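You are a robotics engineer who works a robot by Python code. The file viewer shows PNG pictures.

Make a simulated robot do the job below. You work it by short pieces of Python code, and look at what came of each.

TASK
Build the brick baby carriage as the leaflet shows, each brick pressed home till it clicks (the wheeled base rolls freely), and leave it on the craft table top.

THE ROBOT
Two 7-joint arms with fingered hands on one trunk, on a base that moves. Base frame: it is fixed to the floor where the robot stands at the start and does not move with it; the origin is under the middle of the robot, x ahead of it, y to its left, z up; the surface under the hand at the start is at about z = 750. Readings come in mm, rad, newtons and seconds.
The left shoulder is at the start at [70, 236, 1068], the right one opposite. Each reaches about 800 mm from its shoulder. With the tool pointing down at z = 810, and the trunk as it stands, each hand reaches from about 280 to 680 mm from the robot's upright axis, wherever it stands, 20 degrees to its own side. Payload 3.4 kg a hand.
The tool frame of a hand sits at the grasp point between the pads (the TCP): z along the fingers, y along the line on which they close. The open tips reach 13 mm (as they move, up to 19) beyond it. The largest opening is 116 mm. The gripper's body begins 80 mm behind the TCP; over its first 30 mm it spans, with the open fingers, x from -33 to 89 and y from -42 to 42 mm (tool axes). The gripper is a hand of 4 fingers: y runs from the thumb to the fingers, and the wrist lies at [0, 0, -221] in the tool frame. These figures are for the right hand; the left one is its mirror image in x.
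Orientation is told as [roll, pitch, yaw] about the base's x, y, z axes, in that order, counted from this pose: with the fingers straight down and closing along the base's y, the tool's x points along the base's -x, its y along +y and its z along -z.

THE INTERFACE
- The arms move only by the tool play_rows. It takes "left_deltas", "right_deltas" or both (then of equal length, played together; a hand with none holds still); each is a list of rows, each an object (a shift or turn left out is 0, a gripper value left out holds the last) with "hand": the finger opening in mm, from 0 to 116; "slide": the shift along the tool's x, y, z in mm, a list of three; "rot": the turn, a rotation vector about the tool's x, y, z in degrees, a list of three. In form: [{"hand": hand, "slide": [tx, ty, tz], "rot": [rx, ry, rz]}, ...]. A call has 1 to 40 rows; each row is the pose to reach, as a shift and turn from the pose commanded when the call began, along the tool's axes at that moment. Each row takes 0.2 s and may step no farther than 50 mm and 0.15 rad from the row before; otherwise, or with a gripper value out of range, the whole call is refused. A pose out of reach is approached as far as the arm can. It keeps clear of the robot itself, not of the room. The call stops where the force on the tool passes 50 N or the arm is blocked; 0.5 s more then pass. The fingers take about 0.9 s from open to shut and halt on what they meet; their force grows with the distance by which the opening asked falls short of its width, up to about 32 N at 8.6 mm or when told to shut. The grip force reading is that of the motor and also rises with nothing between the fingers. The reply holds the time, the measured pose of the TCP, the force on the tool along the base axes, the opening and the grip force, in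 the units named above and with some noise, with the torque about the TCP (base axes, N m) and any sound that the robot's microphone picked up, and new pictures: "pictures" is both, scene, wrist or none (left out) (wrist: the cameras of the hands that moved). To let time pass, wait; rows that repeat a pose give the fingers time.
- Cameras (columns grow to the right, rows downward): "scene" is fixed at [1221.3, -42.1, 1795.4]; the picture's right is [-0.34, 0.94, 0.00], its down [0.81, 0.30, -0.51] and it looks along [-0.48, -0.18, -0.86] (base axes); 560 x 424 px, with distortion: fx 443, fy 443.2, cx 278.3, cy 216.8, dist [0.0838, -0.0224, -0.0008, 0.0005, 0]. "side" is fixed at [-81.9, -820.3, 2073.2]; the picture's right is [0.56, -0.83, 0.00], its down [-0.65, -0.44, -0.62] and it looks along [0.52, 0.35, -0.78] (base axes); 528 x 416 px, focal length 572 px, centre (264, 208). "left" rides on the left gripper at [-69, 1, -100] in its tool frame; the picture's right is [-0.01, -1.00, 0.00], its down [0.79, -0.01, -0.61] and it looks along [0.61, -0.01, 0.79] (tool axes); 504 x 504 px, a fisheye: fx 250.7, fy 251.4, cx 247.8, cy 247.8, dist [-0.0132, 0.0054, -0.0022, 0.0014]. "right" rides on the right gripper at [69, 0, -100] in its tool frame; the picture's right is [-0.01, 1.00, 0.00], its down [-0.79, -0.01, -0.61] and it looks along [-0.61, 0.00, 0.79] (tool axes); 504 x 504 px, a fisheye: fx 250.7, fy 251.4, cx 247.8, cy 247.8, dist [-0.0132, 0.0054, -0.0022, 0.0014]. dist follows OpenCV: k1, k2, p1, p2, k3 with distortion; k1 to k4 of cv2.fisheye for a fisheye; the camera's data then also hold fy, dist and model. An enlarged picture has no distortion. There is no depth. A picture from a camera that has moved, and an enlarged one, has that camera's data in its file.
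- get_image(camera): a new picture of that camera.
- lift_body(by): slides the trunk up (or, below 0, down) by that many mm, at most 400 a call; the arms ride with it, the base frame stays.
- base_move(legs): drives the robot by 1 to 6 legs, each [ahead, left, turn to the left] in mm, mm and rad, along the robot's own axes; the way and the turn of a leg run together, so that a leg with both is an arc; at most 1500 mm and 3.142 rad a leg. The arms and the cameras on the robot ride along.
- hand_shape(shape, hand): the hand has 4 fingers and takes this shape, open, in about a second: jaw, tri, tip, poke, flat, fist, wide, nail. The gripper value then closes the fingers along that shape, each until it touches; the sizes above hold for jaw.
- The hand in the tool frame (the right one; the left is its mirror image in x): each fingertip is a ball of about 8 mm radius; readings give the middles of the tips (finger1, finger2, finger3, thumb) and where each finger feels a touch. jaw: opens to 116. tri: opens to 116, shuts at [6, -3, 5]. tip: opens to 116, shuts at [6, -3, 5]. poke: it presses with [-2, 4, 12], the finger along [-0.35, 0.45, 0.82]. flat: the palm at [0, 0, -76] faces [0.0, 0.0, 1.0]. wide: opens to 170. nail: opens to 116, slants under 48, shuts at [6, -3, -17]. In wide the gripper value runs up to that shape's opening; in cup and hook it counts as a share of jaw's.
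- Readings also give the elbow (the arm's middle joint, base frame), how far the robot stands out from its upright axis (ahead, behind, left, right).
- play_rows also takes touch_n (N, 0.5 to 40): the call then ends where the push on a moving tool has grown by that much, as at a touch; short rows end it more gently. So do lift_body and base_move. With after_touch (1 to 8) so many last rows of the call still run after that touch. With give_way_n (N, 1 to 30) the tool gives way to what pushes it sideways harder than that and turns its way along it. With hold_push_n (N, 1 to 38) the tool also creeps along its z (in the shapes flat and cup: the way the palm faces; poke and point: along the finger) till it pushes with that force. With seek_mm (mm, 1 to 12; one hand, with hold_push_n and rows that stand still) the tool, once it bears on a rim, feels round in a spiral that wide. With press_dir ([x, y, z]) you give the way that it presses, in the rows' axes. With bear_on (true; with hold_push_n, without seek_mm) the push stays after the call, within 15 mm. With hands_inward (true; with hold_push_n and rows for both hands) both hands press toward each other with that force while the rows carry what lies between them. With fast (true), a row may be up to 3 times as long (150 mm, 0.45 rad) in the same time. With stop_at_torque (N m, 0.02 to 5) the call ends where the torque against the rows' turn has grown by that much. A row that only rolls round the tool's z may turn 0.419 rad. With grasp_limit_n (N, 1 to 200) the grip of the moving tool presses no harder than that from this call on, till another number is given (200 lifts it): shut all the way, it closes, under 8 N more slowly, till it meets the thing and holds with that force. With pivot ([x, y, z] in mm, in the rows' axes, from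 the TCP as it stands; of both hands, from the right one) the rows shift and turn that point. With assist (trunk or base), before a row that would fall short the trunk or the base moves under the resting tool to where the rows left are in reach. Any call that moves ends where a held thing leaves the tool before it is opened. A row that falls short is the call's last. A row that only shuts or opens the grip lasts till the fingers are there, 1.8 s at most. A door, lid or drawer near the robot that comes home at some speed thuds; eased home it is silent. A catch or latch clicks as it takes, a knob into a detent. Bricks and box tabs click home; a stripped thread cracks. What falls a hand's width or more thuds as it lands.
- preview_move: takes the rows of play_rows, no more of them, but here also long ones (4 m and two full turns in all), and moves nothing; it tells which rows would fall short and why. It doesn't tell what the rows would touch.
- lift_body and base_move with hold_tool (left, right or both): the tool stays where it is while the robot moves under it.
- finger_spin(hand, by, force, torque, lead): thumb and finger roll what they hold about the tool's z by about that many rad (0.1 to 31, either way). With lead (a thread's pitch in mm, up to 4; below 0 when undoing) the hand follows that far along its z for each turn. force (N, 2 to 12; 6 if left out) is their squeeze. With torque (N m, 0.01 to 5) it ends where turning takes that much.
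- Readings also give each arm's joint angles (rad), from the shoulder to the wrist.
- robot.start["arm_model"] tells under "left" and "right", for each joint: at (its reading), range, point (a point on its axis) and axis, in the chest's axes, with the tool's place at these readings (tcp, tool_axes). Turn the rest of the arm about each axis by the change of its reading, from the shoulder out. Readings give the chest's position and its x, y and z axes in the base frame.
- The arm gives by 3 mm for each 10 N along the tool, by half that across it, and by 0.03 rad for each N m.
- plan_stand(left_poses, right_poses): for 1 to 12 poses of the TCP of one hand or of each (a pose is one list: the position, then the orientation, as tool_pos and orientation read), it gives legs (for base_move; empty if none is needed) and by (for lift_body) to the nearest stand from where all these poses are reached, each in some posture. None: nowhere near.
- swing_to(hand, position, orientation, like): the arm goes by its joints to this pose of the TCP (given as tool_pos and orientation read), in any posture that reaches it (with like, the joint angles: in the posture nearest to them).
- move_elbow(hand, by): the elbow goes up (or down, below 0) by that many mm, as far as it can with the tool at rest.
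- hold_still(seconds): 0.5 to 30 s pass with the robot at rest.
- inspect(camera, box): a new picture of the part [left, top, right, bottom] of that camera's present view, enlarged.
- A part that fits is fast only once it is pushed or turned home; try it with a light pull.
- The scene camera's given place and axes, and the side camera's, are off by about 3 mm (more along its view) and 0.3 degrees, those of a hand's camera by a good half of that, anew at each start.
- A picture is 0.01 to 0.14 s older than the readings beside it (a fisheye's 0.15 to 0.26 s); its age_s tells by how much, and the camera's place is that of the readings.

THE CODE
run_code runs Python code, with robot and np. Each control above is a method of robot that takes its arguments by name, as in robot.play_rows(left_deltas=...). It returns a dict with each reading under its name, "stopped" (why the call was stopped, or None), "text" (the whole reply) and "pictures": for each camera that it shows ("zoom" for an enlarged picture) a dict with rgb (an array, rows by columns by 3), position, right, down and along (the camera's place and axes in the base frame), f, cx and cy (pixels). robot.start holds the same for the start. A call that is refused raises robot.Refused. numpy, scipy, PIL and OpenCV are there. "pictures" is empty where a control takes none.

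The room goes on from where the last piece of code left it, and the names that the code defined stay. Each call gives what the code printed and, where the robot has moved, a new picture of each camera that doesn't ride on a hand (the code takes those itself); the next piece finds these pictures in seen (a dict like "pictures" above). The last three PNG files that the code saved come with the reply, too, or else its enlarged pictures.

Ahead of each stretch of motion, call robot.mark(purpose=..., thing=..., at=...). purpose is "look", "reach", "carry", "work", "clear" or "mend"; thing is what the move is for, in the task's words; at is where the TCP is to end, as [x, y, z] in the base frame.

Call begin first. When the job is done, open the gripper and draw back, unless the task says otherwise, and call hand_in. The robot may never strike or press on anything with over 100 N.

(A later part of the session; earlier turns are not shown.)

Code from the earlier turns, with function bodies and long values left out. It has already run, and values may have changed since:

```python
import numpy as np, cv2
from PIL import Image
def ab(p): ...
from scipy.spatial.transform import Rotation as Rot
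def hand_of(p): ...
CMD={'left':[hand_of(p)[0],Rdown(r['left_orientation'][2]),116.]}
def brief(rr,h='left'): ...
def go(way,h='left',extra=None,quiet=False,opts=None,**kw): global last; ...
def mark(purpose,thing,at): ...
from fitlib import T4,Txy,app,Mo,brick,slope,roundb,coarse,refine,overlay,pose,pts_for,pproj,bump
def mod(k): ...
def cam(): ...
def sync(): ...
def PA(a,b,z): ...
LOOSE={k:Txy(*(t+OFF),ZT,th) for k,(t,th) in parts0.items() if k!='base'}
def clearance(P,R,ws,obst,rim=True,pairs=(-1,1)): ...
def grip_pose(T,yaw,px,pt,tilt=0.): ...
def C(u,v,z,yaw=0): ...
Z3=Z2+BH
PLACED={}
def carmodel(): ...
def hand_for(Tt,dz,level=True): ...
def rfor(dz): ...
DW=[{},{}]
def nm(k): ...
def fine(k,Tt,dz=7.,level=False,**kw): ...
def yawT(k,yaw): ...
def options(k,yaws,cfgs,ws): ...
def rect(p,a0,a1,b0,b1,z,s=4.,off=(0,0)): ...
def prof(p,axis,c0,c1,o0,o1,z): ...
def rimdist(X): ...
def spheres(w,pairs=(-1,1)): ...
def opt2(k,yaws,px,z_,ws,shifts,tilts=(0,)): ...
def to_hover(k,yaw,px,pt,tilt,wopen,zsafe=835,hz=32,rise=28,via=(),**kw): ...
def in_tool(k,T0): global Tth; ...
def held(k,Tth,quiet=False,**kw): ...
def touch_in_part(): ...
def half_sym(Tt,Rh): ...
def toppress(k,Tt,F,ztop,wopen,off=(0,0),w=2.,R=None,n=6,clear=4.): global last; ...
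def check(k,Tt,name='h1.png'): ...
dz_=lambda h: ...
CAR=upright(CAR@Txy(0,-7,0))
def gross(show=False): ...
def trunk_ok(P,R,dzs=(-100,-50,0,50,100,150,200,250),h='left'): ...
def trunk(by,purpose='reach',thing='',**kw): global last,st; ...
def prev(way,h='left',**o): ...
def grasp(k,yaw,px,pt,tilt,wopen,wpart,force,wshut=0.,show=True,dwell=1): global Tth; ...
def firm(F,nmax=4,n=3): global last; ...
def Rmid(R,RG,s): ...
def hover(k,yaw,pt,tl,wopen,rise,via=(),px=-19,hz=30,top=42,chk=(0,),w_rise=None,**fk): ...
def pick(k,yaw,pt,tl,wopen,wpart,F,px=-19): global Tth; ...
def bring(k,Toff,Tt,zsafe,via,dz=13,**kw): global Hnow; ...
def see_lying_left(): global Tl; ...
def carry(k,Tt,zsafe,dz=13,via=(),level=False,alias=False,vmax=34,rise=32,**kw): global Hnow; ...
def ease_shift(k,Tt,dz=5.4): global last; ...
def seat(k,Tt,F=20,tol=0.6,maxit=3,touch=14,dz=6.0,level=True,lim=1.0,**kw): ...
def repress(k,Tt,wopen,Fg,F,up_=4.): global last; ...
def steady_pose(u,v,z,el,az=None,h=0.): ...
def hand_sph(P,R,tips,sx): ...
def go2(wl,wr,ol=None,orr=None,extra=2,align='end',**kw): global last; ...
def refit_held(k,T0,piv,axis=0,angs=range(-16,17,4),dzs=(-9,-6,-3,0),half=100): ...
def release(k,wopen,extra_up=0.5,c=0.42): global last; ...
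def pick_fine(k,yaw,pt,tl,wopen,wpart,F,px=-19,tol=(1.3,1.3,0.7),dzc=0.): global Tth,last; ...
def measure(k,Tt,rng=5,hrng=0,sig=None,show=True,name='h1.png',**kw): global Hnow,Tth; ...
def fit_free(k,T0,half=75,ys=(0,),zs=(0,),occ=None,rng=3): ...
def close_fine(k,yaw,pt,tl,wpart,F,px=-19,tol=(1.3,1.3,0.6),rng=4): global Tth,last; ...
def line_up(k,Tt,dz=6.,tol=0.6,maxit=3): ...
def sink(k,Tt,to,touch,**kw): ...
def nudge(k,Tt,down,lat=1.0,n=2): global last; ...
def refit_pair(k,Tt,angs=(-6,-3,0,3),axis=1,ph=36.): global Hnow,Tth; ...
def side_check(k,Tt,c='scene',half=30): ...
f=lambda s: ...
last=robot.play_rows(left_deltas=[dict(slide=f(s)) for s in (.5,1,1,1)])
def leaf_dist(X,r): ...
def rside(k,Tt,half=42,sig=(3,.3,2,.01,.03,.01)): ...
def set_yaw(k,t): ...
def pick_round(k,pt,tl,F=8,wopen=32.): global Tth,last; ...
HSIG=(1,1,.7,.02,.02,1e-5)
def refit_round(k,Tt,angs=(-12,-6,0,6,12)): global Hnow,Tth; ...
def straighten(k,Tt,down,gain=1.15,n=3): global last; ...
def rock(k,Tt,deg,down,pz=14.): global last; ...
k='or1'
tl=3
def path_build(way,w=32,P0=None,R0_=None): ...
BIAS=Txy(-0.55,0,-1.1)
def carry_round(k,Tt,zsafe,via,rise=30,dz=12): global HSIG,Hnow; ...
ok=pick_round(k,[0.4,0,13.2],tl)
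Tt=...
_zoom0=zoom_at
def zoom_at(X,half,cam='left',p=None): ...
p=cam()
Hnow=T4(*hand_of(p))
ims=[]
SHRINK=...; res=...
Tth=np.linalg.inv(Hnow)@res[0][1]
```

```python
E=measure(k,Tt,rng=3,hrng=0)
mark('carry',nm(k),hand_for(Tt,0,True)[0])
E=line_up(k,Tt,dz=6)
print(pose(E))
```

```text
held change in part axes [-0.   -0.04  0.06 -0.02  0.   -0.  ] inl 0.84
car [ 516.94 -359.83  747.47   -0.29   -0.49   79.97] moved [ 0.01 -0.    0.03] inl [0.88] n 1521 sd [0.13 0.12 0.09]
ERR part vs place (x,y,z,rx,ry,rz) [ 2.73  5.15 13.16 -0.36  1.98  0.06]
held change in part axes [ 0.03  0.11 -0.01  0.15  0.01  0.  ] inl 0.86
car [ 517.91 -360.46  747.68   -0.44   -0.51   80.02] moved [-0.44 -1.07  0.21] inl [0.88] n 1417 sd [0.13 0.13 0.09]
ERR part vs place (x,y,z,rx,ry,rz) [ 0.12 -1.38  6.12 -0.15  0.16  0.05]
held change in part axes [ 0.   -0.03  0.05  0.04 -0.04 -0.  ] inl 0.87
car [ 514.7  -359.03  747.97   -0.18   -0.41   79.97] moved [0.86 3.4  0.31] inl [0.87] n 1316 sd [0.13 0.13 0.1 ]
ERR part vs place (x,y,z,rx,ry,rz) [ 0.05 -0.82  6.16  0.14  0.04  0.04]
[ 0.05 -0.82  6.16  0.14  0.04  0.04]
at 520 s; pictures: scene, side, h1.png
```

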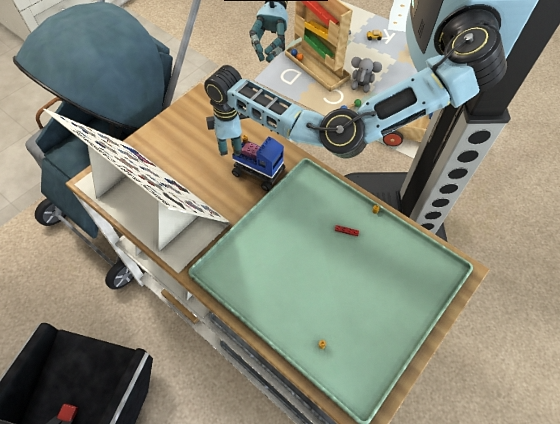

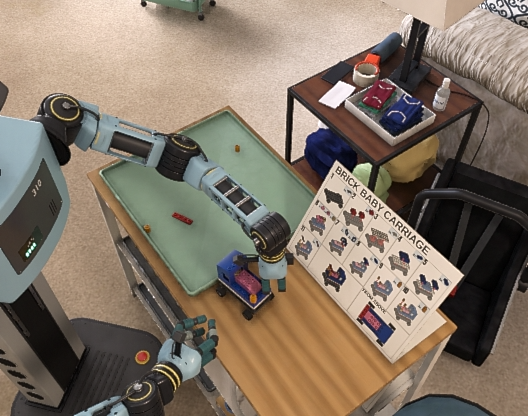

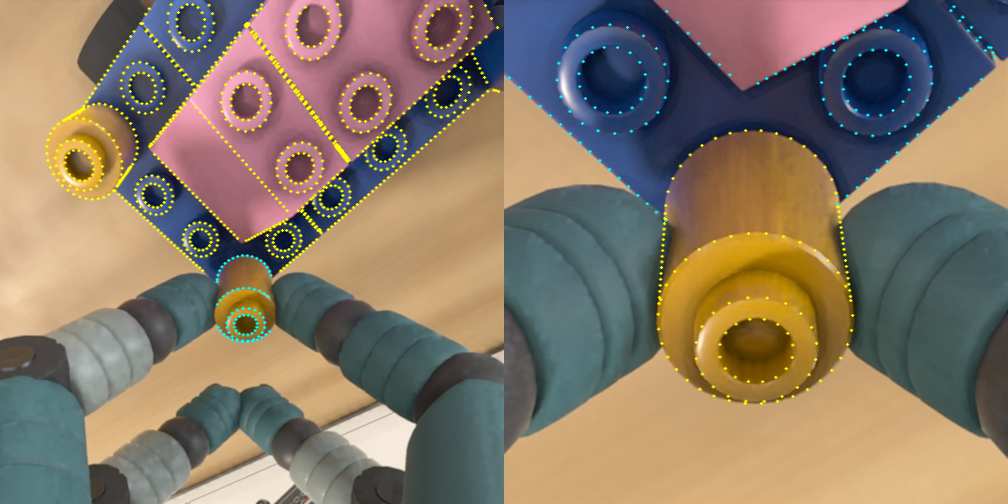

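```python
E=measure(k,Tt,rng=4,hrng=1)
print(last['left_force'],last['left_gripper_width'],last['left_grasp_force'])
```

```text
held change in part axes [ 0.02  0.03 -0.    0.    0.05  0.  ] inl 0.86
car [ 514.75 -359.02  748.     -0.21   -0.42   79.96] moved [ 0.01 -0.04  0.03] inl [0.88] n 1392 sd [0.13 0.13 0.09]
ERR part vs place (x,y,z,rx,ry,rz) [ 0.07 -0.8   6.13  0.17  0.08  0.05]
[0.3, 0.0, 0.2] 8.5 7.8
at 520 s; pictures: h1.png
```

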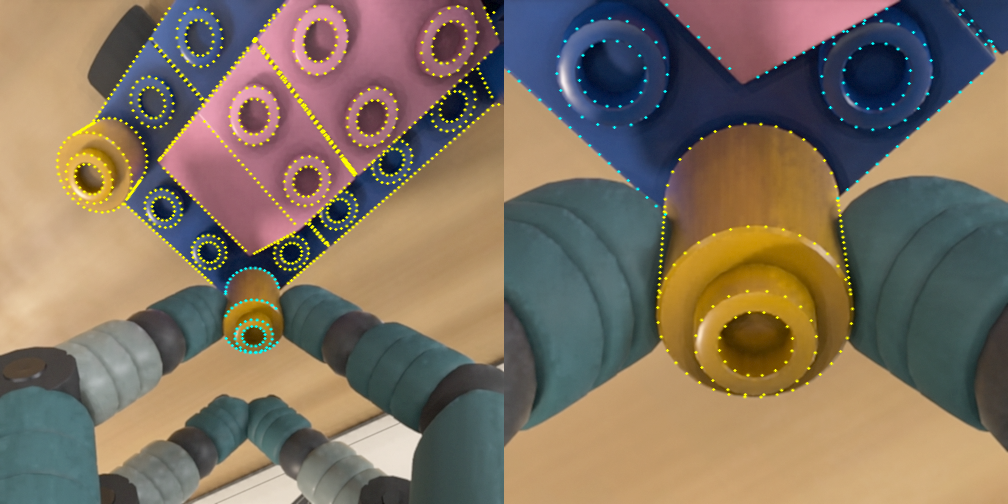

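```python
ck,E=sink(k,Tt,-2.5,7)
print(last['text'])
E=refit_round(k,Tt)
```

```text
stopped=None | clock=521.7 | tool_pos=[538.4, -435.8, 843.1] | orientation=[-0.009, 0.047, 2.184] | force=[0.0, 0.1, 4.5] | wrist_torque=[0.07, 0.06, 0.02] | gripper_width=8.8 | grasp_force=8.4 | fingertips=[[-18.8, 13.0, 4.0], [19.1, 6.2, 4.6], [18.9, -4.8, 5.7], [-19.2, -14.0, 3.8]]
   >> left_touch: [[-19.5, 6.4, 3.3], -, -, [-18.8, -7.3, 4.1]] / left joints allow a turn about the tool's z of: [5.411, -0.873] / heard: click
   rows 7 cam-hand [ 539.42 -435.17  841.07] off cmd [ 1.67 -0.3   0.96] rot(deg) [0.17 0.12 0.22] q [1.016, 0.325, -1.044, 1.07, -2.224, 1.552, 2.428] chest z 1209.7
held change in part axes [-0.24 -0.09  0.15  0.26 -0.32 -0.  ] inl 0.88
car [ 515.91 -358.92  747.25   -0.1    -0.52   80.07] moved [ 0.3  -1.12 -0.75] inl [0.86] n 1242 sd [0.13 0.14 0.1 ]
ERR part vs place (x,y,z,rx,ry,rz) [-0.54 -0.1  -0.43  0.42 -0.3   0.1 ]
tips [[0.9, 14.5, 14.1], [-37.0, 7.7, 15.6], [-36.9, -3.3, 14.6], [1.3, -12.5, 14.4]] CLICK
clock: 521.7
left_tool_pos: [538.4, -435.8, 843.1]
left_orientation: [-0.009, 0.047, 2.184]
left_force: [0.0, 0.1, 4.5]
left_wrist_torque: [0.07, 0.06, 0.02]
left_gripper_width: 8.8
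left_grasp_force: 8.4
left_shape: jaw
left_fingertips: [[-18.8, 13.0, 4.0], [19.1, 6.2, 4.6], [18.9, -4.8, 5.7], [-19.2, -14.0, 3.8]]
left_touch: [[-19.5, 6.4, 3.3], -, -, [-18.8, -7.3, 4.1]]
left_joint angles: [1.016, 0.325, -1.044, 1.07, -2.224, 1.552, 2.428]
left_elbow: [579.3, -126.1, 1080.0]
right_tool_pos: [300.3, -415.9, 985.5]
right_orientation: [0.002, 1.22, -3.007]
right_force: [0.2, 0.8, -0.2]
right_wrist_torque: [-0.02, -0.01, -0.01]
right_gripper_width: 4.3
right_grasp_force: 0.1
right_shape: jaw
right_fingertips: [[18.4, 10.2, 3.7], [-19.4, 10.2, 5.0], [-19.1, -10.0, 5.2], [17.9, -9.5, 4.4]]
right_joint angles: [0.836, 1.035, -1.148, 1.861, -0.862, 0.606, -2.826]
right_elbow: [-164.3, -287.3, 1110.5]
left joints allow a turn about the tool's z of: [5.411, -0.873]
trunk travel left (down, up): [-716.0, 224.0]
robot x, y, heading: [195.8, 57.2, -1.215]
stands out: [623.0, 263.0, 376.0, 531.0]
chest position: [195.3, 55.0, 1209.7]
chest axes: [[0.3481, -0.9375, -0.0023], [0.9375, 0.3481, 0.0008], [0.0001, -0.0025, 1.0]]
heard: click
car [ 515.86 -358.91  747.3    -0.09   -0.52   80.11] moved [0.   0.05 0.05] inl [0.84] n 1232 sd [0.13 0.14 0.1 ]
inl 0.92 base [-0.3  -0.02  0.07  0.5   0.08  0.07] pinch point [ 0.46  0.76 13.79]
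at 522 s; pictures: scene, side, h1.png
```

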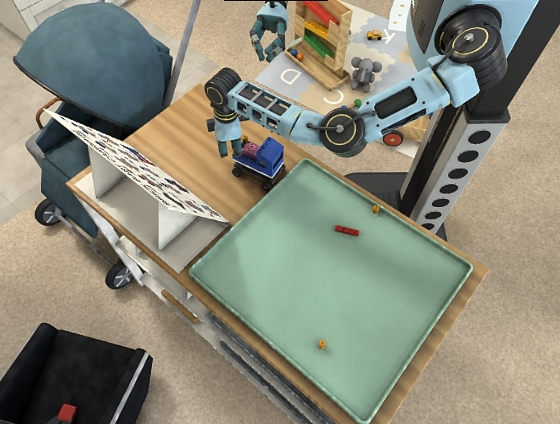

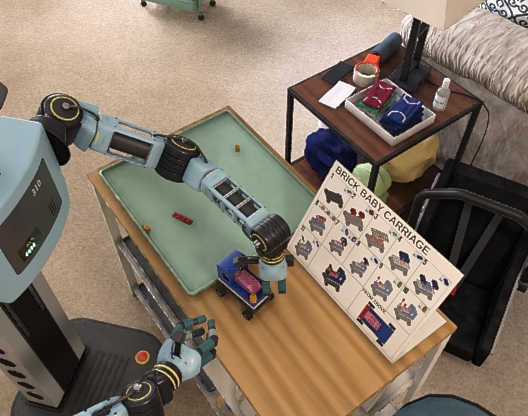

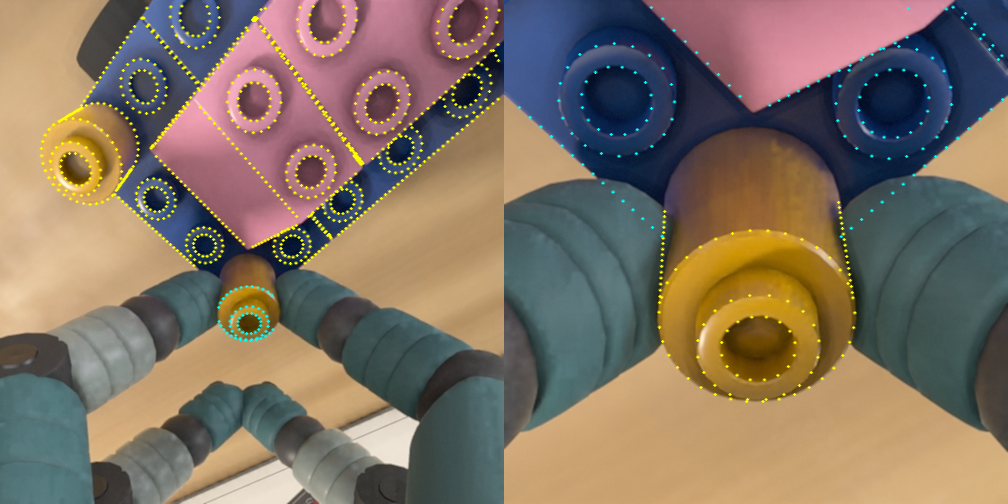

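```python
release(k,30.)
PLACED[k]=C(8,8,Z3); mcar=carmodel(); del LOOSE[k]
for kk in LOOSE: print(kk,ab(LOOSE[kk][:3,3]),pose(LOOSE[kk]))
print(CMD)
```

```text
released [0.8, 0.0, -0.2] 29.0 None []
rplate [600.5  151.67] [615.94 -65.01 753.     0.     0.    94.13]
or3 [883.47 284.44] [927.35 -38.12 753.     0.     0.   159.8 ]
or4 [499.28 173.3 ] [528.41  -9.76 753.     0.     0.   159.8 ]
{'left': [array([ 539.27, -435.61,  841.68]), array([[ 0.57, -0.82,  0.03],
       [-0.82, -0.58, -0.03],
       [ 0.05, -0.01, -1.  ]]), 30.0], 'right': [array([ 301.21, -417.23,  984.51]), array([[ 0.34,  0.13,  0.93],
       [ 0.05, -0.99,  0.12],
       [ 0.94,  0.  , -0.35]]), 4.0]}
at 523 s; pictures: scene, side
```

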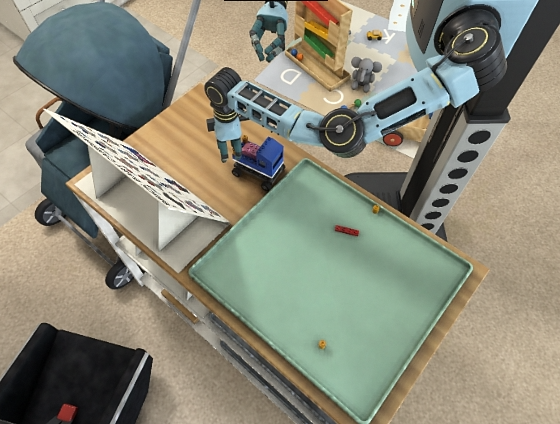

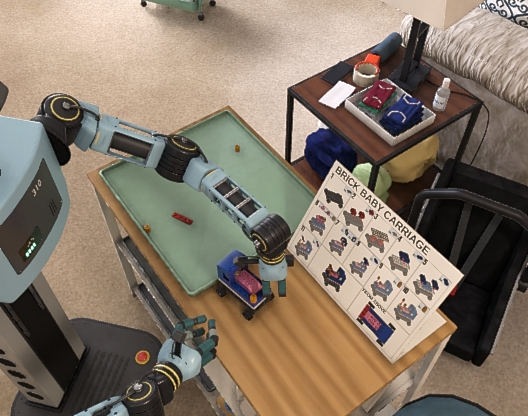

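```python
k='or3'; set_yaw(k,140); pt=[0.4,0,13.2]
P,R=CMD['left'][:2]; G,RG=grip_pose(LOOSE[k],0,-19,pt,3)
via=[(PA(705,-60,885),.3,None)]
way=[(P+[0,0,30],R,30.)]+[(p_,Rmid(R,RG,s_),32.) for p_,s_,w_ in via]+[(G+[0,0,42],RG,32.),(G+[0,0,30],RG,32.)]
print(ab(P),ab(G),path_build(way,w=32),prev(way,blend=14))
```

```text
(X, r)
[ 656.52 -222.61] [897.5  272.67] [6.4, 6.7, 72.3, 389.9] every row is in reach
at 523 s; pictures: scene, side
```

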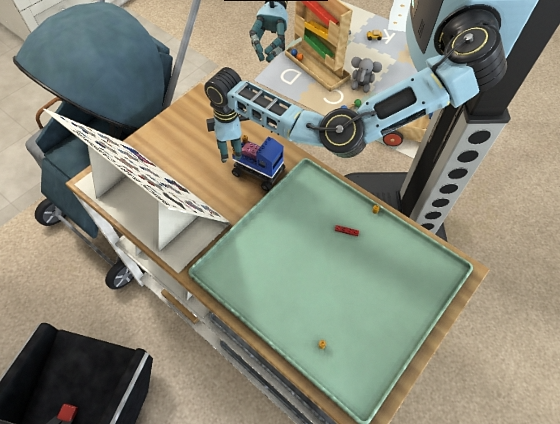

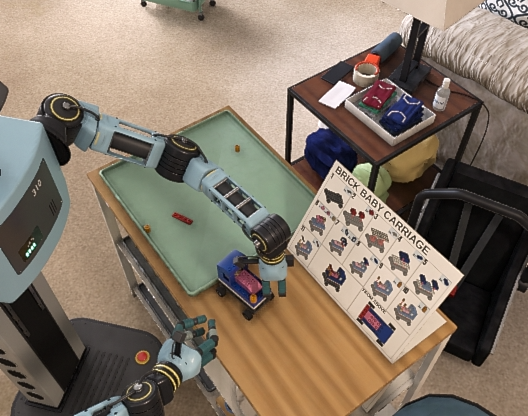

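```python
via=[(PA(710,-70,905),.3,None)]
way=[(P+[0,0,42],R,30.)]+[(p_,Rmid(R,RG,s_),32.) for p_,s_,w_ in via]+[(G+[0,0,42],RG,32.),(G+[0,0,30],RG,32.)]
pb=path_build(way,w=32); print(pb)
ld=[]
for s in np.linspace(0,1,8):
    X,r_=spheres(32); Pq=way[0][0]+(way[1][0]-way[0][0])*s; ld.append(round(float(leaf_dist(X@R.T+Pq,r_))))
print(ld)
if min(pb)>5 and min(ld)>30:
    print(hover(k,0,pt,3,32.,42,via=via))
```

```text
[6.4, 15.5, 77.6, 389.9]
[147, 142, 137, 131, 126, 121, 118, 118]
stopped=None | clock=527.7 | tool_pos=[935.8, -54.9, 805.8] | orientation=[-0.004, 0.047, 2.09] | force=[0.1, -0.5, -0.1] | wrist_torque=[0.0, 0.01, 0.0] | gripper_width=29.7 | grasp_force=0.0 | fingertips=[[-19.3, 23.7, 4.1], [18.7, 24.4, 4.5], [18.5, -24.4, 4.7], [-18.8, -23.2, 4.8]]
   >> left_mean force: [0.42, -0.09, -0.26] / right_mean force: [0.06, 0.15, 0.02] / left joints allow a turn about the tool's z of: [4.189, -1.745]
   rows 18 cam-hand [937.55 -56.27 804.76] off cmd [ 1.1  -2.26  2.57] rot(deg) [0.39 0.06 0.01] q [0.408, 1.388, -0.81, 1.009, -1.492, 1.101, 1.26] chest z 1208.3
or3 [932.66 -40.45 751.98   0.02   0.04 119.8 ] inl 0.98 sd [0.15 0.2  0.58] shift [ 5.32 -2.33 -1.02]
clear [(32.0, 12.7, 'rim'), (0, 21.2, 'rim')]
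side car vs belief [-0.61  0.17 -0.4  -0.27  0.69  0.13] inl 0.83
scene car vs belief [-1.98 -1.66 -0.27 -0.28  0.48  0.06] inl 0.8
True
at 528 s; pictures: scene, side, h1.png
```

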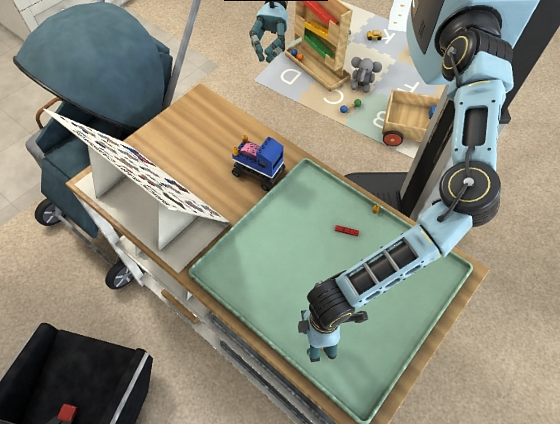

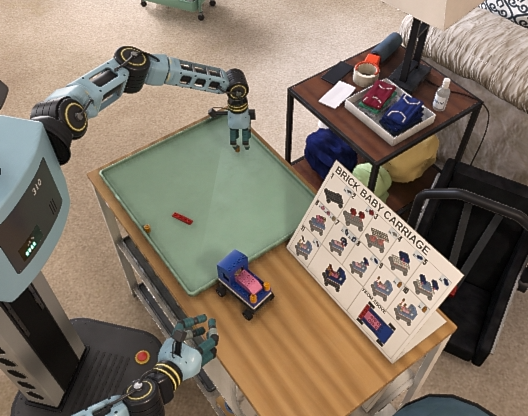

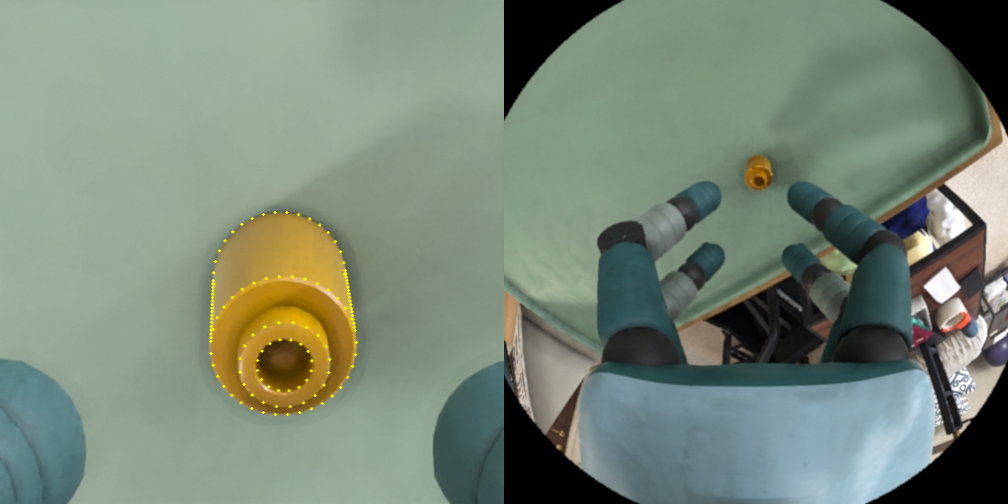

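```python
print(SHRINK)
ok=pick_round(k,pt,3); print(ok)
import shutil; shutil.copy('h0.png','h1.png')
Image.open('h0.png').save('h2.png')
```

```text
5.0
held change in part axes [ 0.01  0.81 -0.07 -0.02  0.05 -0.  ] inl 0.98
off [ 0.46  2.03 -0.12]
held change in part axes [-0.25 -0.51  1.24  0.    0.04  0.  ] inl 0.98
off [0.38 0.48 1.44]
grip 7.6 6.8 [[-19.0, 14.1, 4.3], [19.5, 6.8, 4.4], [19.2, -5.2, 4.2], [-17.6, -13.1, 3.8]] 531.9
held change in part axes [-0.32 -1.06  0.02 -0.85  0.47 -0.  ] inl 0.9
[-19.28  -0.52  16.73 179.18   2.53 179.85] [[0.3, 14.4, 12.6], [-38.2, 7.2, 14.1], [-37.9, -4.8, 14.2], [-1.1, -12.8, 12.8]] [[-0.3, 7.7, 12.5], None, None, [0.3, -8.3, 13.0]]
True
at 532 s; pictures: scene, side, h0.png, h1.png, h2.png
```

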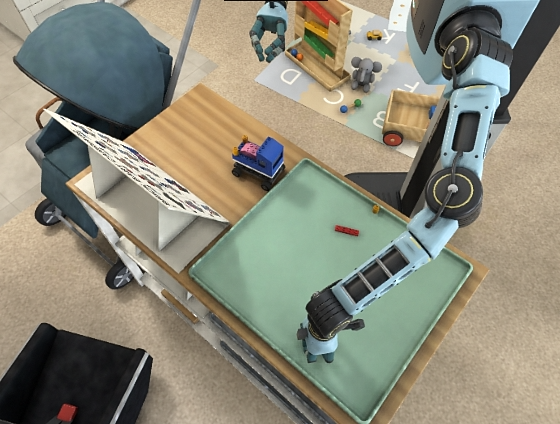

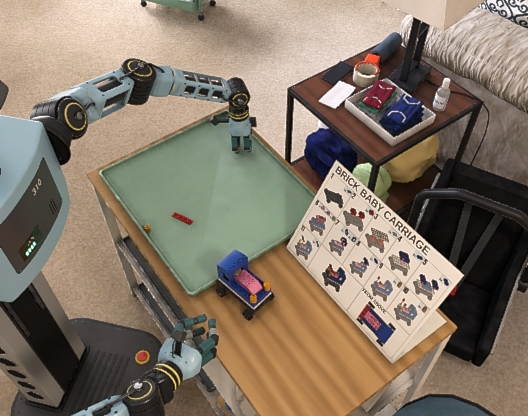

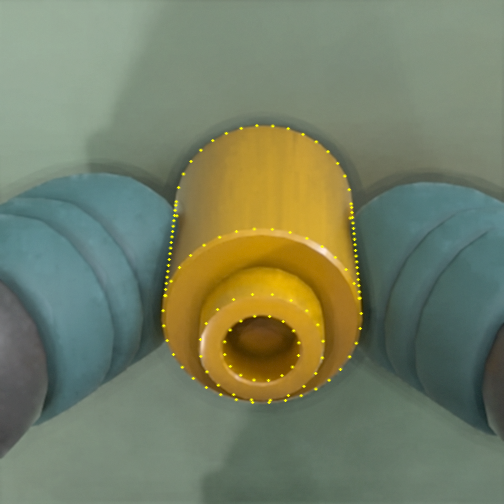

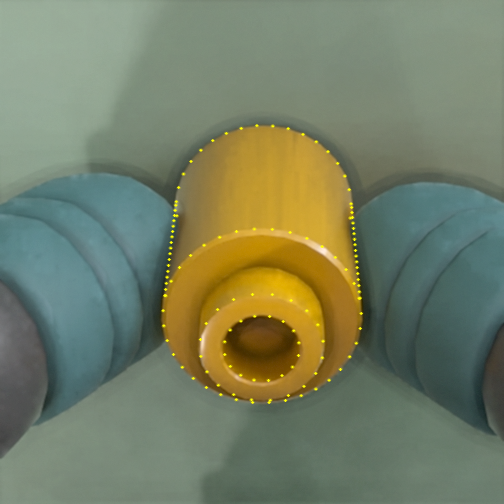

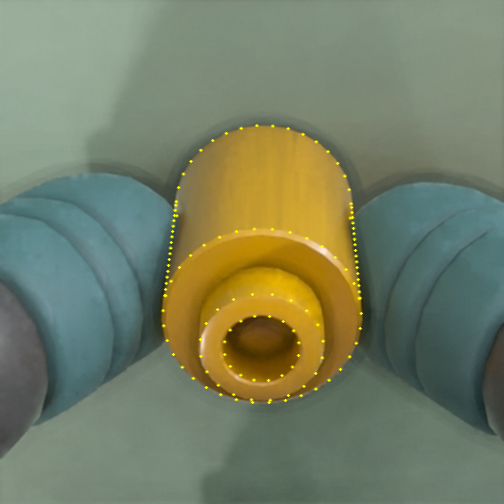

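```python
Tt=C(8,8,Z3+19.2,45)@BIAS
E=carry_round(k,Tt,zsafe=875,via=[(PA(715,-70,915),.7)])
if E is not None: E=refit_round(k,Tt)
```

```text
[398.8, 60.6, 23.2, 13.1]
stopped=None | clock=537.1 | tool_pos=[537.4, -432.1, 870.7] | orientation=[0.005, 0.043, 2.176] | force=[0.2, -0.3, 0.4] | wrist_torque=[0.02, 0.04, -0.01] | gripper_width=6.8 | grasp_force=8.0 | fingertips=[[-19.0, 14.1, 4.3], [19.5, 6.8, 4.4], [19.2, -5.2, 4.2], [-17.6, -13.1, 3.8]]
   >> left_mean force: [-0.09, -0.13, -0.41] / left_touch: [[-19.1, 8.2, 3.6], -, -, [-18.3, -7.8, 5.2]] / right_mean force: [-0.38, 0.0, 0.02] / left joints allow a turn about the tool's z of: [5.411, -0.873]
   rows 21 cam-hand [ 537.89 -433.62  869.24] off cmd [-2.32  1.46 -1.95] rot(deg) [-0.21 -0.26 -0.37] q [1.038, 0.358, -1.025, 1.148, -2.192, 1.611, 2.447] chest z 1208.8
held change in part axes [-0.05 -0.11  0.03  0.25 -0.1  -0.  ] inl 0.85
car [ 516.56 -358.78  747.37   -0.04   -0.49   79.84] moved [ 0.25 -0.66  0.06] inl [0.86] n 1615 sd [0.14 0.13 0.11]
ERR part vs place (x,y,z,rx,ry,rz) [ 2.57  1.31  9.9   0.09  0.23 -0.1 ]
car [ 516.57 -358.81  747.34   -0.03   -0.47   79.82] moved [-0.03 -0.02 -0.03] inl [0.85] n 1620 sd [0.14 0.13 0.11]
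inl 0.87 base [ 2.41  1.31  9.67  0.07  0.3  -0.14] pinch point [ 2.27  2.32 22.6 ]
at 537 s; pictures: scene, side, h1.png
```

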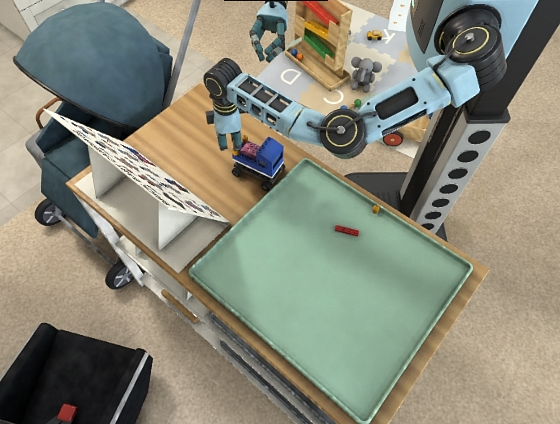

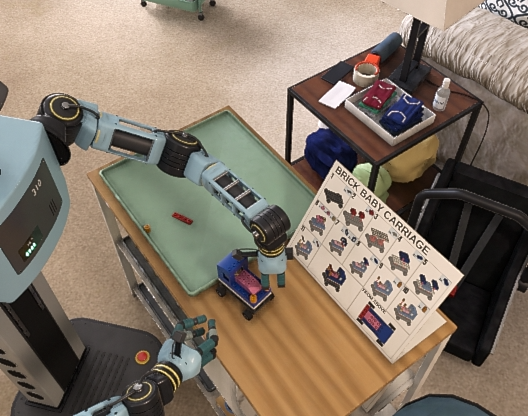

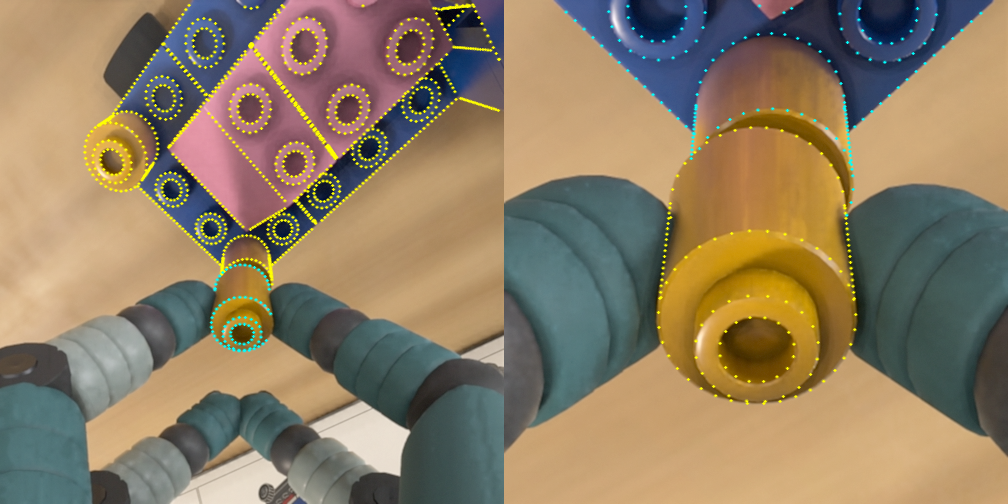

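```python
E=line_up(k,Tt,dz=6)
if np.hypot(*E[:2,3])<1.0:
    ck,E=sink(k,Tt,-2.5,7)
    E=refit_round(k,Tt)
```

```text
held change in part axes [ 0.09  0.06  0.05  0.15 -0.15 -0.  ] inl 0.88
car [ 516.64 -357.97  747.81    0.25   -0.91   80.42] moved [0.85 0.08 0.46] inl [0.88] n 1575 sd [0.13 0.13 0.11]
ERR part vs place (x,y,z,rx,ry,rz) [ 0.76 -0.03  7.57  0.23  0.11 -0.11]
held change in part axes [ 0.02  0.03  0.04  0.09  0.01 -0.  ] inl 0.85
car [ 516.81 -359.9   747.82    0.     -0.44   79.94] moved [-1.88 -0.49  0.04] inl [0.9] n 1573 sd [0.13 0.13 0.11]
ERR part vs place (x,y,z,rx,ry,rz) [ 0.18 -0.84  5.61  0.16 -0.31  0.32]
stopped=None | clock=540.1 | tool_pos=[539.8, -433.8, 861.1] | orientation=[0.003, 0.032, 2.177] | force=[0.7, -0.6, 3.1] | wrist_torque=[0.05, 0.06, -0.03] | gripper_width=6.9 | grasp_force=8.3 | fingertips=[[-19.0, 14.1, 4.3], [19.5, 6.8, 4.4], [19.2, -5.2, 4.2], [-17.6, -13.1, 3.8]]
   >> left_touch: [[-19.0, 8.5, 3.3], -, -, [-18.0, -7.5, 4.7]] / left joints allow a turn about the tool's z of: [5.411, -0.873]
   rows 7 cam-hand [ 540.78 -435.62  859.27] off cmd [-0.27  0.3   1.96] rot(deg) [ 0.19  0.07 -0.15] q [1.04, 0.337, -1.031, 1.087, -2.192, 1.59, 2.419] chest z 1208.8
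held change in part axes [-0.16  0.11  0.15 -0.01 -0.41 -0.  ] inl 0.83
car [ 516.42 -359.19  747.12    0.07   -0.55   79.92] moved [ 0.63  0.51 -0.7 ] inl [0.89] n 1412 sd [0.14 0.14 0.11]
ERR part vs place (x,y,z,rx,ry,rz) [-0.3   0.12  0.51  0.12 -0.79 -0.14]
tips [[0.7, 14.5, 12.5], [-37.8, 7.2, 14.4], [-37.5, -4.8, 14.5], [-0.7, -12.7, 12.9]] no click
car [ 516.43 -359.18  747.11    0.07   -0.55   79.91] moved [ 0.   -0.01 -0.01] inl [0.89] n 1436 sd [0.13 0.14 0.11]
inl 0.85 base [-0.16  0.11  0.86  0.08 -0.53 -0.15] pinch point [-0.51  0.96 13.2 ]
at 540 s; pictures: scene, side, h1.png
```

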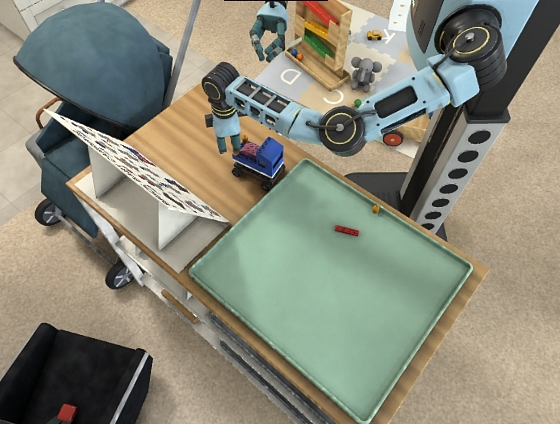

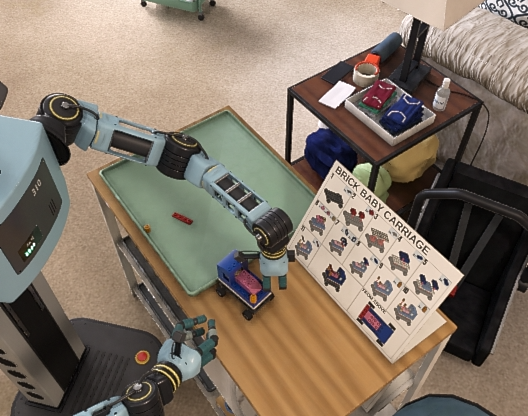

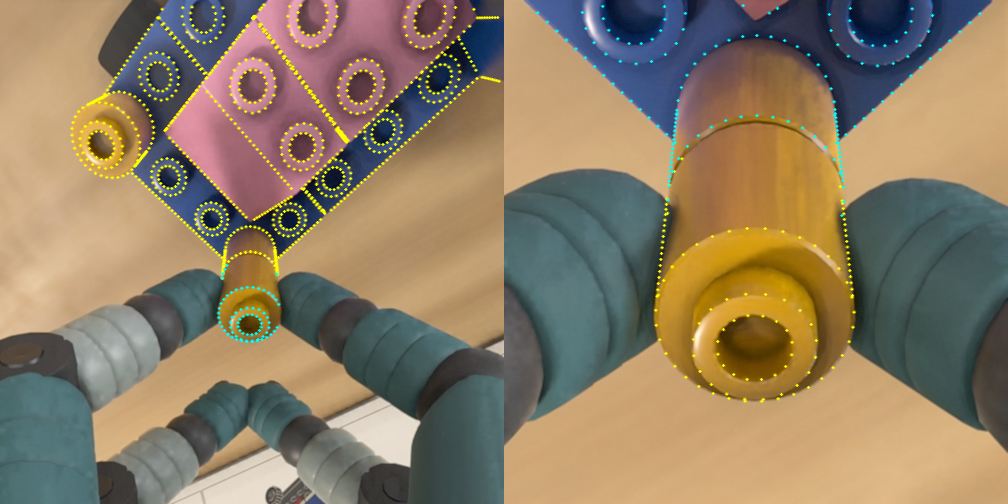

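```python
ck,E=nudge(k,Tt,1.5,lat=0.)
E=refit_round(k,Tt)
```

```text
stopped=None | clock=541.0 | tool_pos=[539.8, -434.3, 860.9] | orientation=[0.003, 0.032, 2.177] | force=[-0.2, 0.8, 5.7] | wrist_torque=[0.05, 0.09, 0.03] | gripper_width=6.9 | grasp_force=8.0 | fingertips=[[-19.0, 14.1, 4.3], [19.5, 6.8, 4.4], [19.2, -5.2, 4.2], [-17.6, -13.1, 3.8]]
   >> left_mean force: [-0.07, -0.01, 5.31] / left_touch: [[-19.1, 7.6, 4.1], -, -, [-18.3, -6.9, 3.9]] / right_mean force: [0.67, 0.32, 0.13] / left joints allow a turn about the tool's z of: [5.411, -0.873] / heard: click
held change in part axes [ 0.06  0.03  0.1   0.15  0.2  -0.  ] inl 0.84
car [ 516.14 -358.96  747.59    0.02   -0.51   79.78] moved [0.17 0.33 0.48] inl [0.89] n 1401 sd [0.14 0.14 0.11]
ERR part vs place (x,y,z,rx,ry,rz) [ 0.04  0.04 -0.37  0.21 -0.38 -0.13]
tips [[0.4, 14.5, 12.0], [-38.1, 7.2, 13.7], [-37.8, -4.8, 13.8], [-1.0, -12.7, 12.5]] CLICK
car [ 516.18 -358.95  747.62   -0.01   -0.54   79.79] moved [ 0.02 -0.04  0.02] inl [0.9] n 1448 sd [0.14 0.13 0.11]
inl 0.84 base [ 0.49  0.04  0.46  0.26 -0.24 -0.13] pinch point [-0.36  0.85 11.86]
at 541 s; pictures: scene, side, h1.png
```

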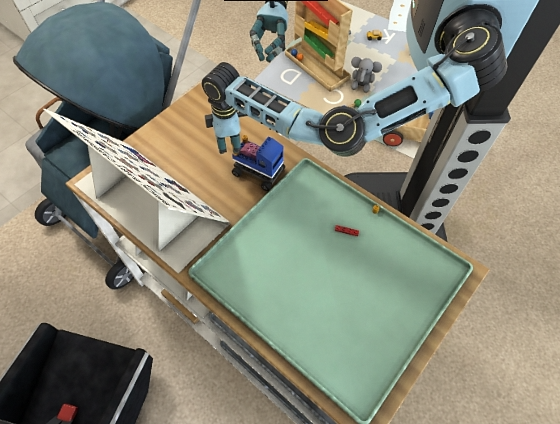

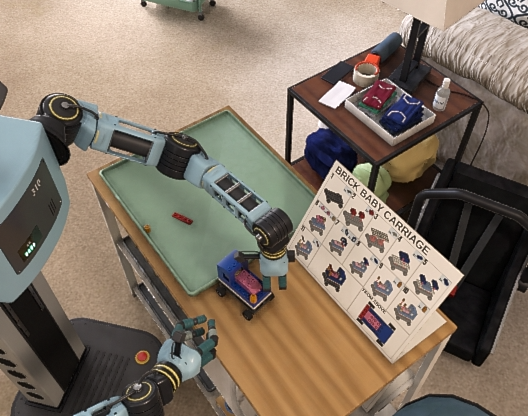

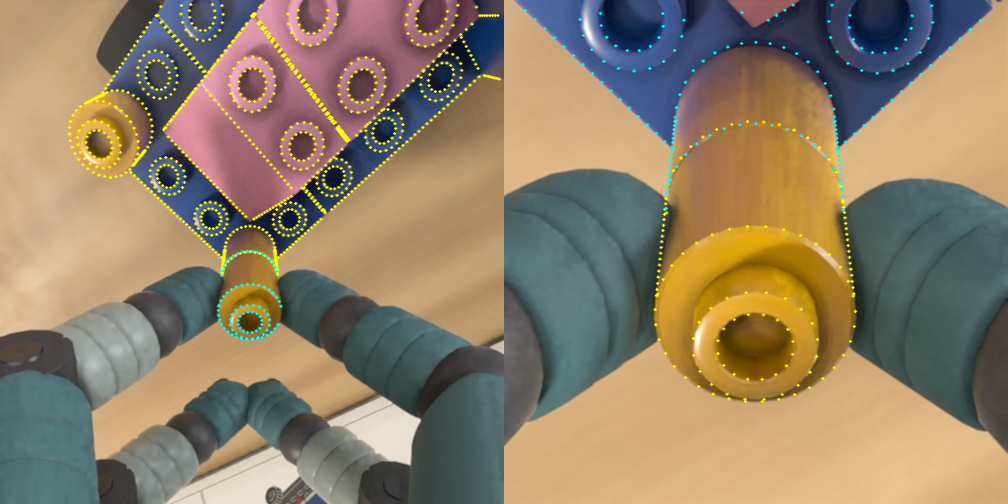

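```python
release(k,30.)
PLACED[k]=C(8,8,Z3+19.2); mcar=carmodel(); del LOOSE[k]
k='or4'
ob={n:T_ for n,T_ in LOOSE.items() if n!=k}
for t in (-20,-10,0,10,20,30,160,170,180):
    set_yaw(k,t); G,RG=grip_pose(LOOSE[k],0,-19,pt,3)
    print(t,[clearance(G,RG,(w,),ob) for w in (32,28,0)])
set_yaw(k,0); P,R=CMD['left'][:2]; G,RG=grip_pose(LOOSE[k],0,-19,pt,3)
via=[(PA(700,-70,905),.3,None),(PA(630,120,850),.8,None)]
way=[(P+[0,0,32],R,30.)]+[(p_,Rmid(R,RG,s_),32.) for p_,s_,w_ in via]+[(G+[0,0,40],RG,32.),(G+[0,0,30],RG,32.)]
print(ab(P),ab(G),path_build(way,w=32),prev(way,blend=14), np.degrees(Rot.from_matrix(R.T@RG).as_rotvec()))
```

```text
released [0.0, -0.5, -0.6] 30.1 None []
-20 [(np.float64(-1.2), 'rim'), (np.float64(-0.6), 'rim'), (np.float64(3.7), 'rim')]
-10 [(np.float64(2.4), 'rim'), (np.float64(2.7), 'rim'), (np.float64(4.9), 'rim')]
0 [(np.float64(6.2), 'rim'), (np.float64(6.2), 'rim'), (np.float64(6.2), 'rim')]
10 [(np.float64(2.4), 'rim'), (np.float64(2.7), 'rim'), (np.float64(4.9), 'rim')]
20 [(np.float64(-1.2), 'rim'), (np.float64(-0.6), 'rim'), (np.float64(3.7), 'rim')]
30 [(np.float64(-4.7), 'rim'), (np.float64(-3.8), 'rim'), (np.float64(2.5), 'rim')]
160 [(np.float64(-1.8), 'rim'), (np.float64(-1.3), 'rim'), (np.float64(3.0), 'rim')]
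170 [(np.float64(1.7), 'rim'), (np.float64(2.0), 'rim'), (np.float64(4.2), 'rim')]
180 [(np.float64(5.5), 'rim'), (np.float64(5.5), 'rim'), (np.float64(5.5), 'rim')]
[ 659.27 -222.42] [480.97 173.3 ] [7.7, 7.5, 38.5, 155.6, 222.4] left hand would fall short: row 19, 20, 21 (row 19: joint 4 at its end (1 is at the shoulder); short by 11.0 mm and 0.035 rad; the last pose is in reach with the trunk moved by 50.0 mm; with assist the robot looks for a place from which the rows are in reach) [ -6.33   0.23 144.72]
at 543 s; pictures: scene, side
```

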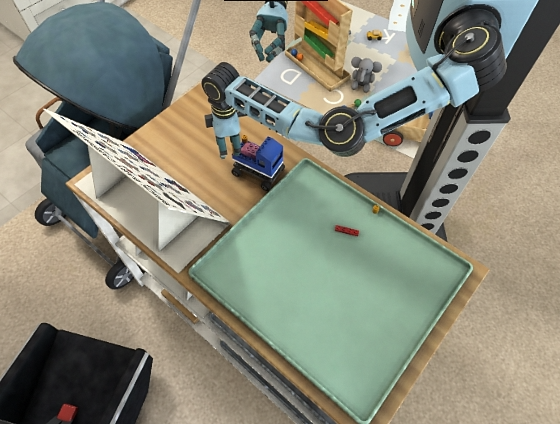

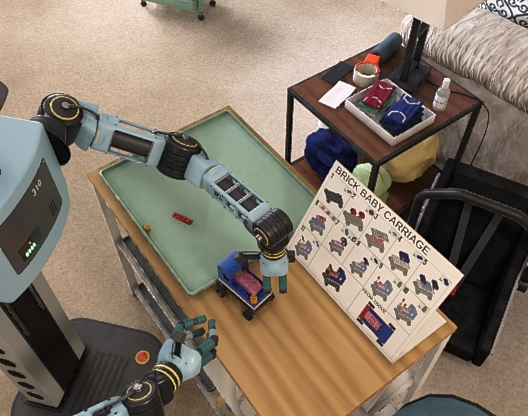

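```python
for t,tl,top,hz in [(0,3,32,26),(0,6,38,28),(0,8,40,30),(180,3,40,30)]:
    set_yaw(k,t); G,RG=grip_pose(LOOSE[k],0,-19,pt,tl)
    via=[(PA(700,-70,905),.3,None),(PA(630,120,840),.8,None)]
    way=[(P+[0,0,32],R,30.)]+[(p_,Rmid(R,RG,s_),32.) for p_,s_,w_ in via]+[(G+[0,0,top],RG,32.),(G+[0,0,hz],RG,32.),(G,RG,32.)]
    print(t,tl,top,clearance(G,RG,(32,),ob),prev(way,blend=14))
```

```text
0 3 32 (np.float64(6.2), 'rim') left hand would fall short: row 20, 21 (row 20: joint 4 at its end (1 is at the shoulder); short by 24.0 mm and 0.07 rad; another posture of the arm reaches the last pose; with assist the robot looks for a place from which the rows are in reach)
0 6 38 (np.float64(6.2), 'rim') left hand would fall short: row 20, 21 (row 20: joint 4 at its end (1 is at the shoulder); short by 21.0 mm and 0.07 rad; another posture of the arm reaches the last pose; with assist the robot looks for a place from which the rows are in reach)
0 8 40 (np.float64(6.2), 'rim') left hand would fall short: row 20, 21 (row 20: joint 4 at its end (1 is at the shoulder); short by 16.0 mm and 0.052 rad; another posture of the arm reaches the last pose; with assist the robot looks for a place from which the rows are in reach)
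180 3 40 (np.float64(5.5), 'rim') left hand would fall short: row 13, 14 (row 13: joint 4 at its end (1 is at the shoulder); short by 21.0 mm and 0.017 rad; another posture of the arm reaches the last pose; with assist the robot looks for a place from which the rows are in reach)
at 543 s; pictures: scene, side
```

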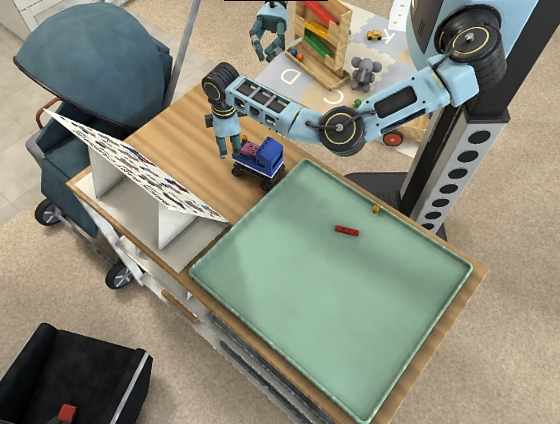

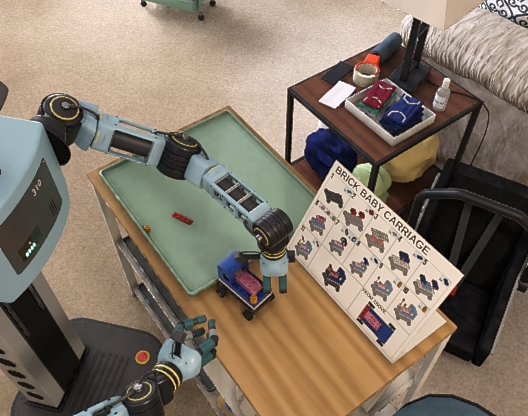

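```python
def prevl(way,dz):
    rows=[]; P0,R0=CMD['left'][:2]
    for P_,R_,w_ in way:
        rows.append(dict(slide=[float(v) for v in R0.T@(P_-[0,0,dz]-P0)],rot=[float(v) for v in np.degrees(Rot.from_matrix(R0.T@R_).as_rotvec())]))
    return robot.preview_move(left_deltas=rows)['text'].split('\n')[0]
Tt4=C(8,56,Z3+19.2,-45)
for dz in (40,55,70):
  for t in (0,):
    set_yaw(k,t); G,RG=grip_pose(LOOSE[k],0,-19,pt,3); G2,RG2=grip_pose(CAR@Tt4,0,-19,pt,3)
    way=[(P+[0,0,dz],R,30.),(PA(700,-70,905),Rmid(R,RG,.3),32),(PA(600,120,850),Rmid(R,RG,.8),32),(G+[0,0,40],RG,32.),(G,RG,32.),(G+[0,0,35],RG,32.),(PA(560,40,870),Rmid(RG,RG2,.4),32),(PA(570,-90,925),Rmid(RG,RG2,.7),32),(G2+[0,0,40],RG2,32),(G2,RG2,32)]
    print(dz,t,prevl(way,dz))
print(ab(G2),G2)
```

```text
40 0 every row is in reach
55 0 every row is in reach
70 0 every row is in reach
[ 584.11 -234.02] [ 467.38 -421.32  862.14]
at 543 s; pictures: scene, side
```

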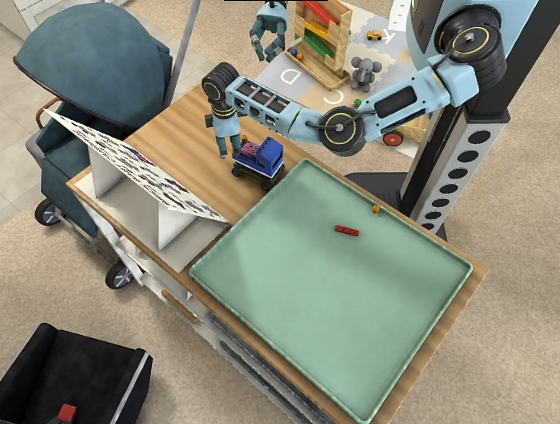

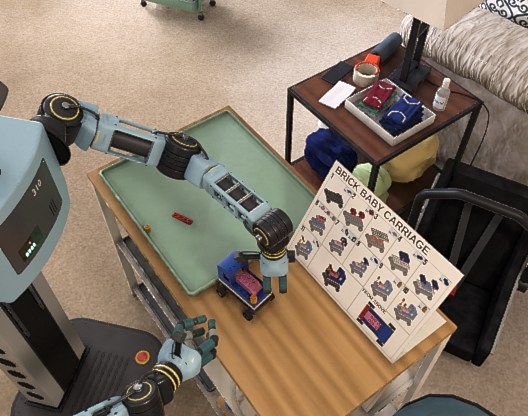

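```python
P,R=CMD['left'][:2]; mark('clear',nm('or3'),P+[0,0,50])
last=robot.lift_body(by=50); brief(last)
CMD['right'][0]=CMD['right'][0]+[0,0,50]
P,R=sync(); print(P,CMD['left'][0])
set_yaw(k,0); G,RG=grip_pose(LOOSE[k],0,-19,pt,3)
via=[(PA(670,-70,915),.3,None),(PA(570,120,850),.8,None)]
way=[(P+[0,0,4],R,30.)]+[(p_,Rmid(R,RG,s_),32.) for p_,s_,w_ in via]+[(G+[0,0,42],RG,32.),(G+[0,0,30],RG,32.)]
pb=path_build(way,w=32); t=prev(way,blend=14); print(pb,t)
if min(pb)>10 and t.startswith('every'): print(hover(k,0,pt,3,32.,4,via=via))
```

```text
stopped=None | clock=543.7 | tool_pos=[538.7, -435.4, 909.0] | orientation=[0.001, 0.032, 2.177] | force=[-0.9, -0.2, 0.6] | wrist_torque=[-0.02, 0.0, 0.01] | gripper_width=30.1 | grasp_force=0.0 | fingertips=[[-18.9, 22.5, 5.5], [18.3, 22.1, 4.9], [18.6, -23.3, 5.4], [-17.9, -22.4, 3.9]]
[ 540.89 -436.51  907.37] [ 540.89 -436.51  907.37]
[32.3, 13.2, 35.7, 163.9, 222.4] every row is in reach
stopped=None | clock=549.0 | tool_pos=[510.3, -1.3, 803.7] | orientation=[0.001, 0.049, -0.346] | force=[0.4, 0.2, 0.3] | wrist_torque=[0.01, 0.0, 0.0] | gripper_width=32.0 | grasp_force=0.1 | fingertips=[[-19.4, 23.5, 6.1], [19.3, 23.4, 5.0], [18.6, -24.1, 5.7], [-18.1, -23.5, 5.0]]
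   >> left_mean force: [-0.05, -0.13, -0.11] / right_mean force: [-0.11, 0.28, 0.1] / left joints allow a turn about the tool's z of: [3.491, -2.443]
   rows 22 cam-hand [505.77  -1.82 803.24] off cmd [-5.46  1.62  1.05] rot(deg) [-0.18 -0.26  0.36] q [0.215, 1.496, -1.381, 2.419, -2.604, 0.963, 0.543] chest z 1259.1
or4 [528.41 -11.75 754.15  -0.1    0.01 -20.2 ] inl 0.99 sd [0.2  0.08 0.54] shift [ 0.   -1.99  1.15]
clear [(32.0, 7.3, 'rim'), (0, 7.3, 'rim')]
side car vs belief [-1.94  0.61 -0.56 -0.36  0.7   0.35] inl 0.82
scene car vs belief [-3.2  -1.33 -0.46 -0.35  0.5   0.28] inl 0.79
True
at 549 s; pictures: scene, side, h1.png
```

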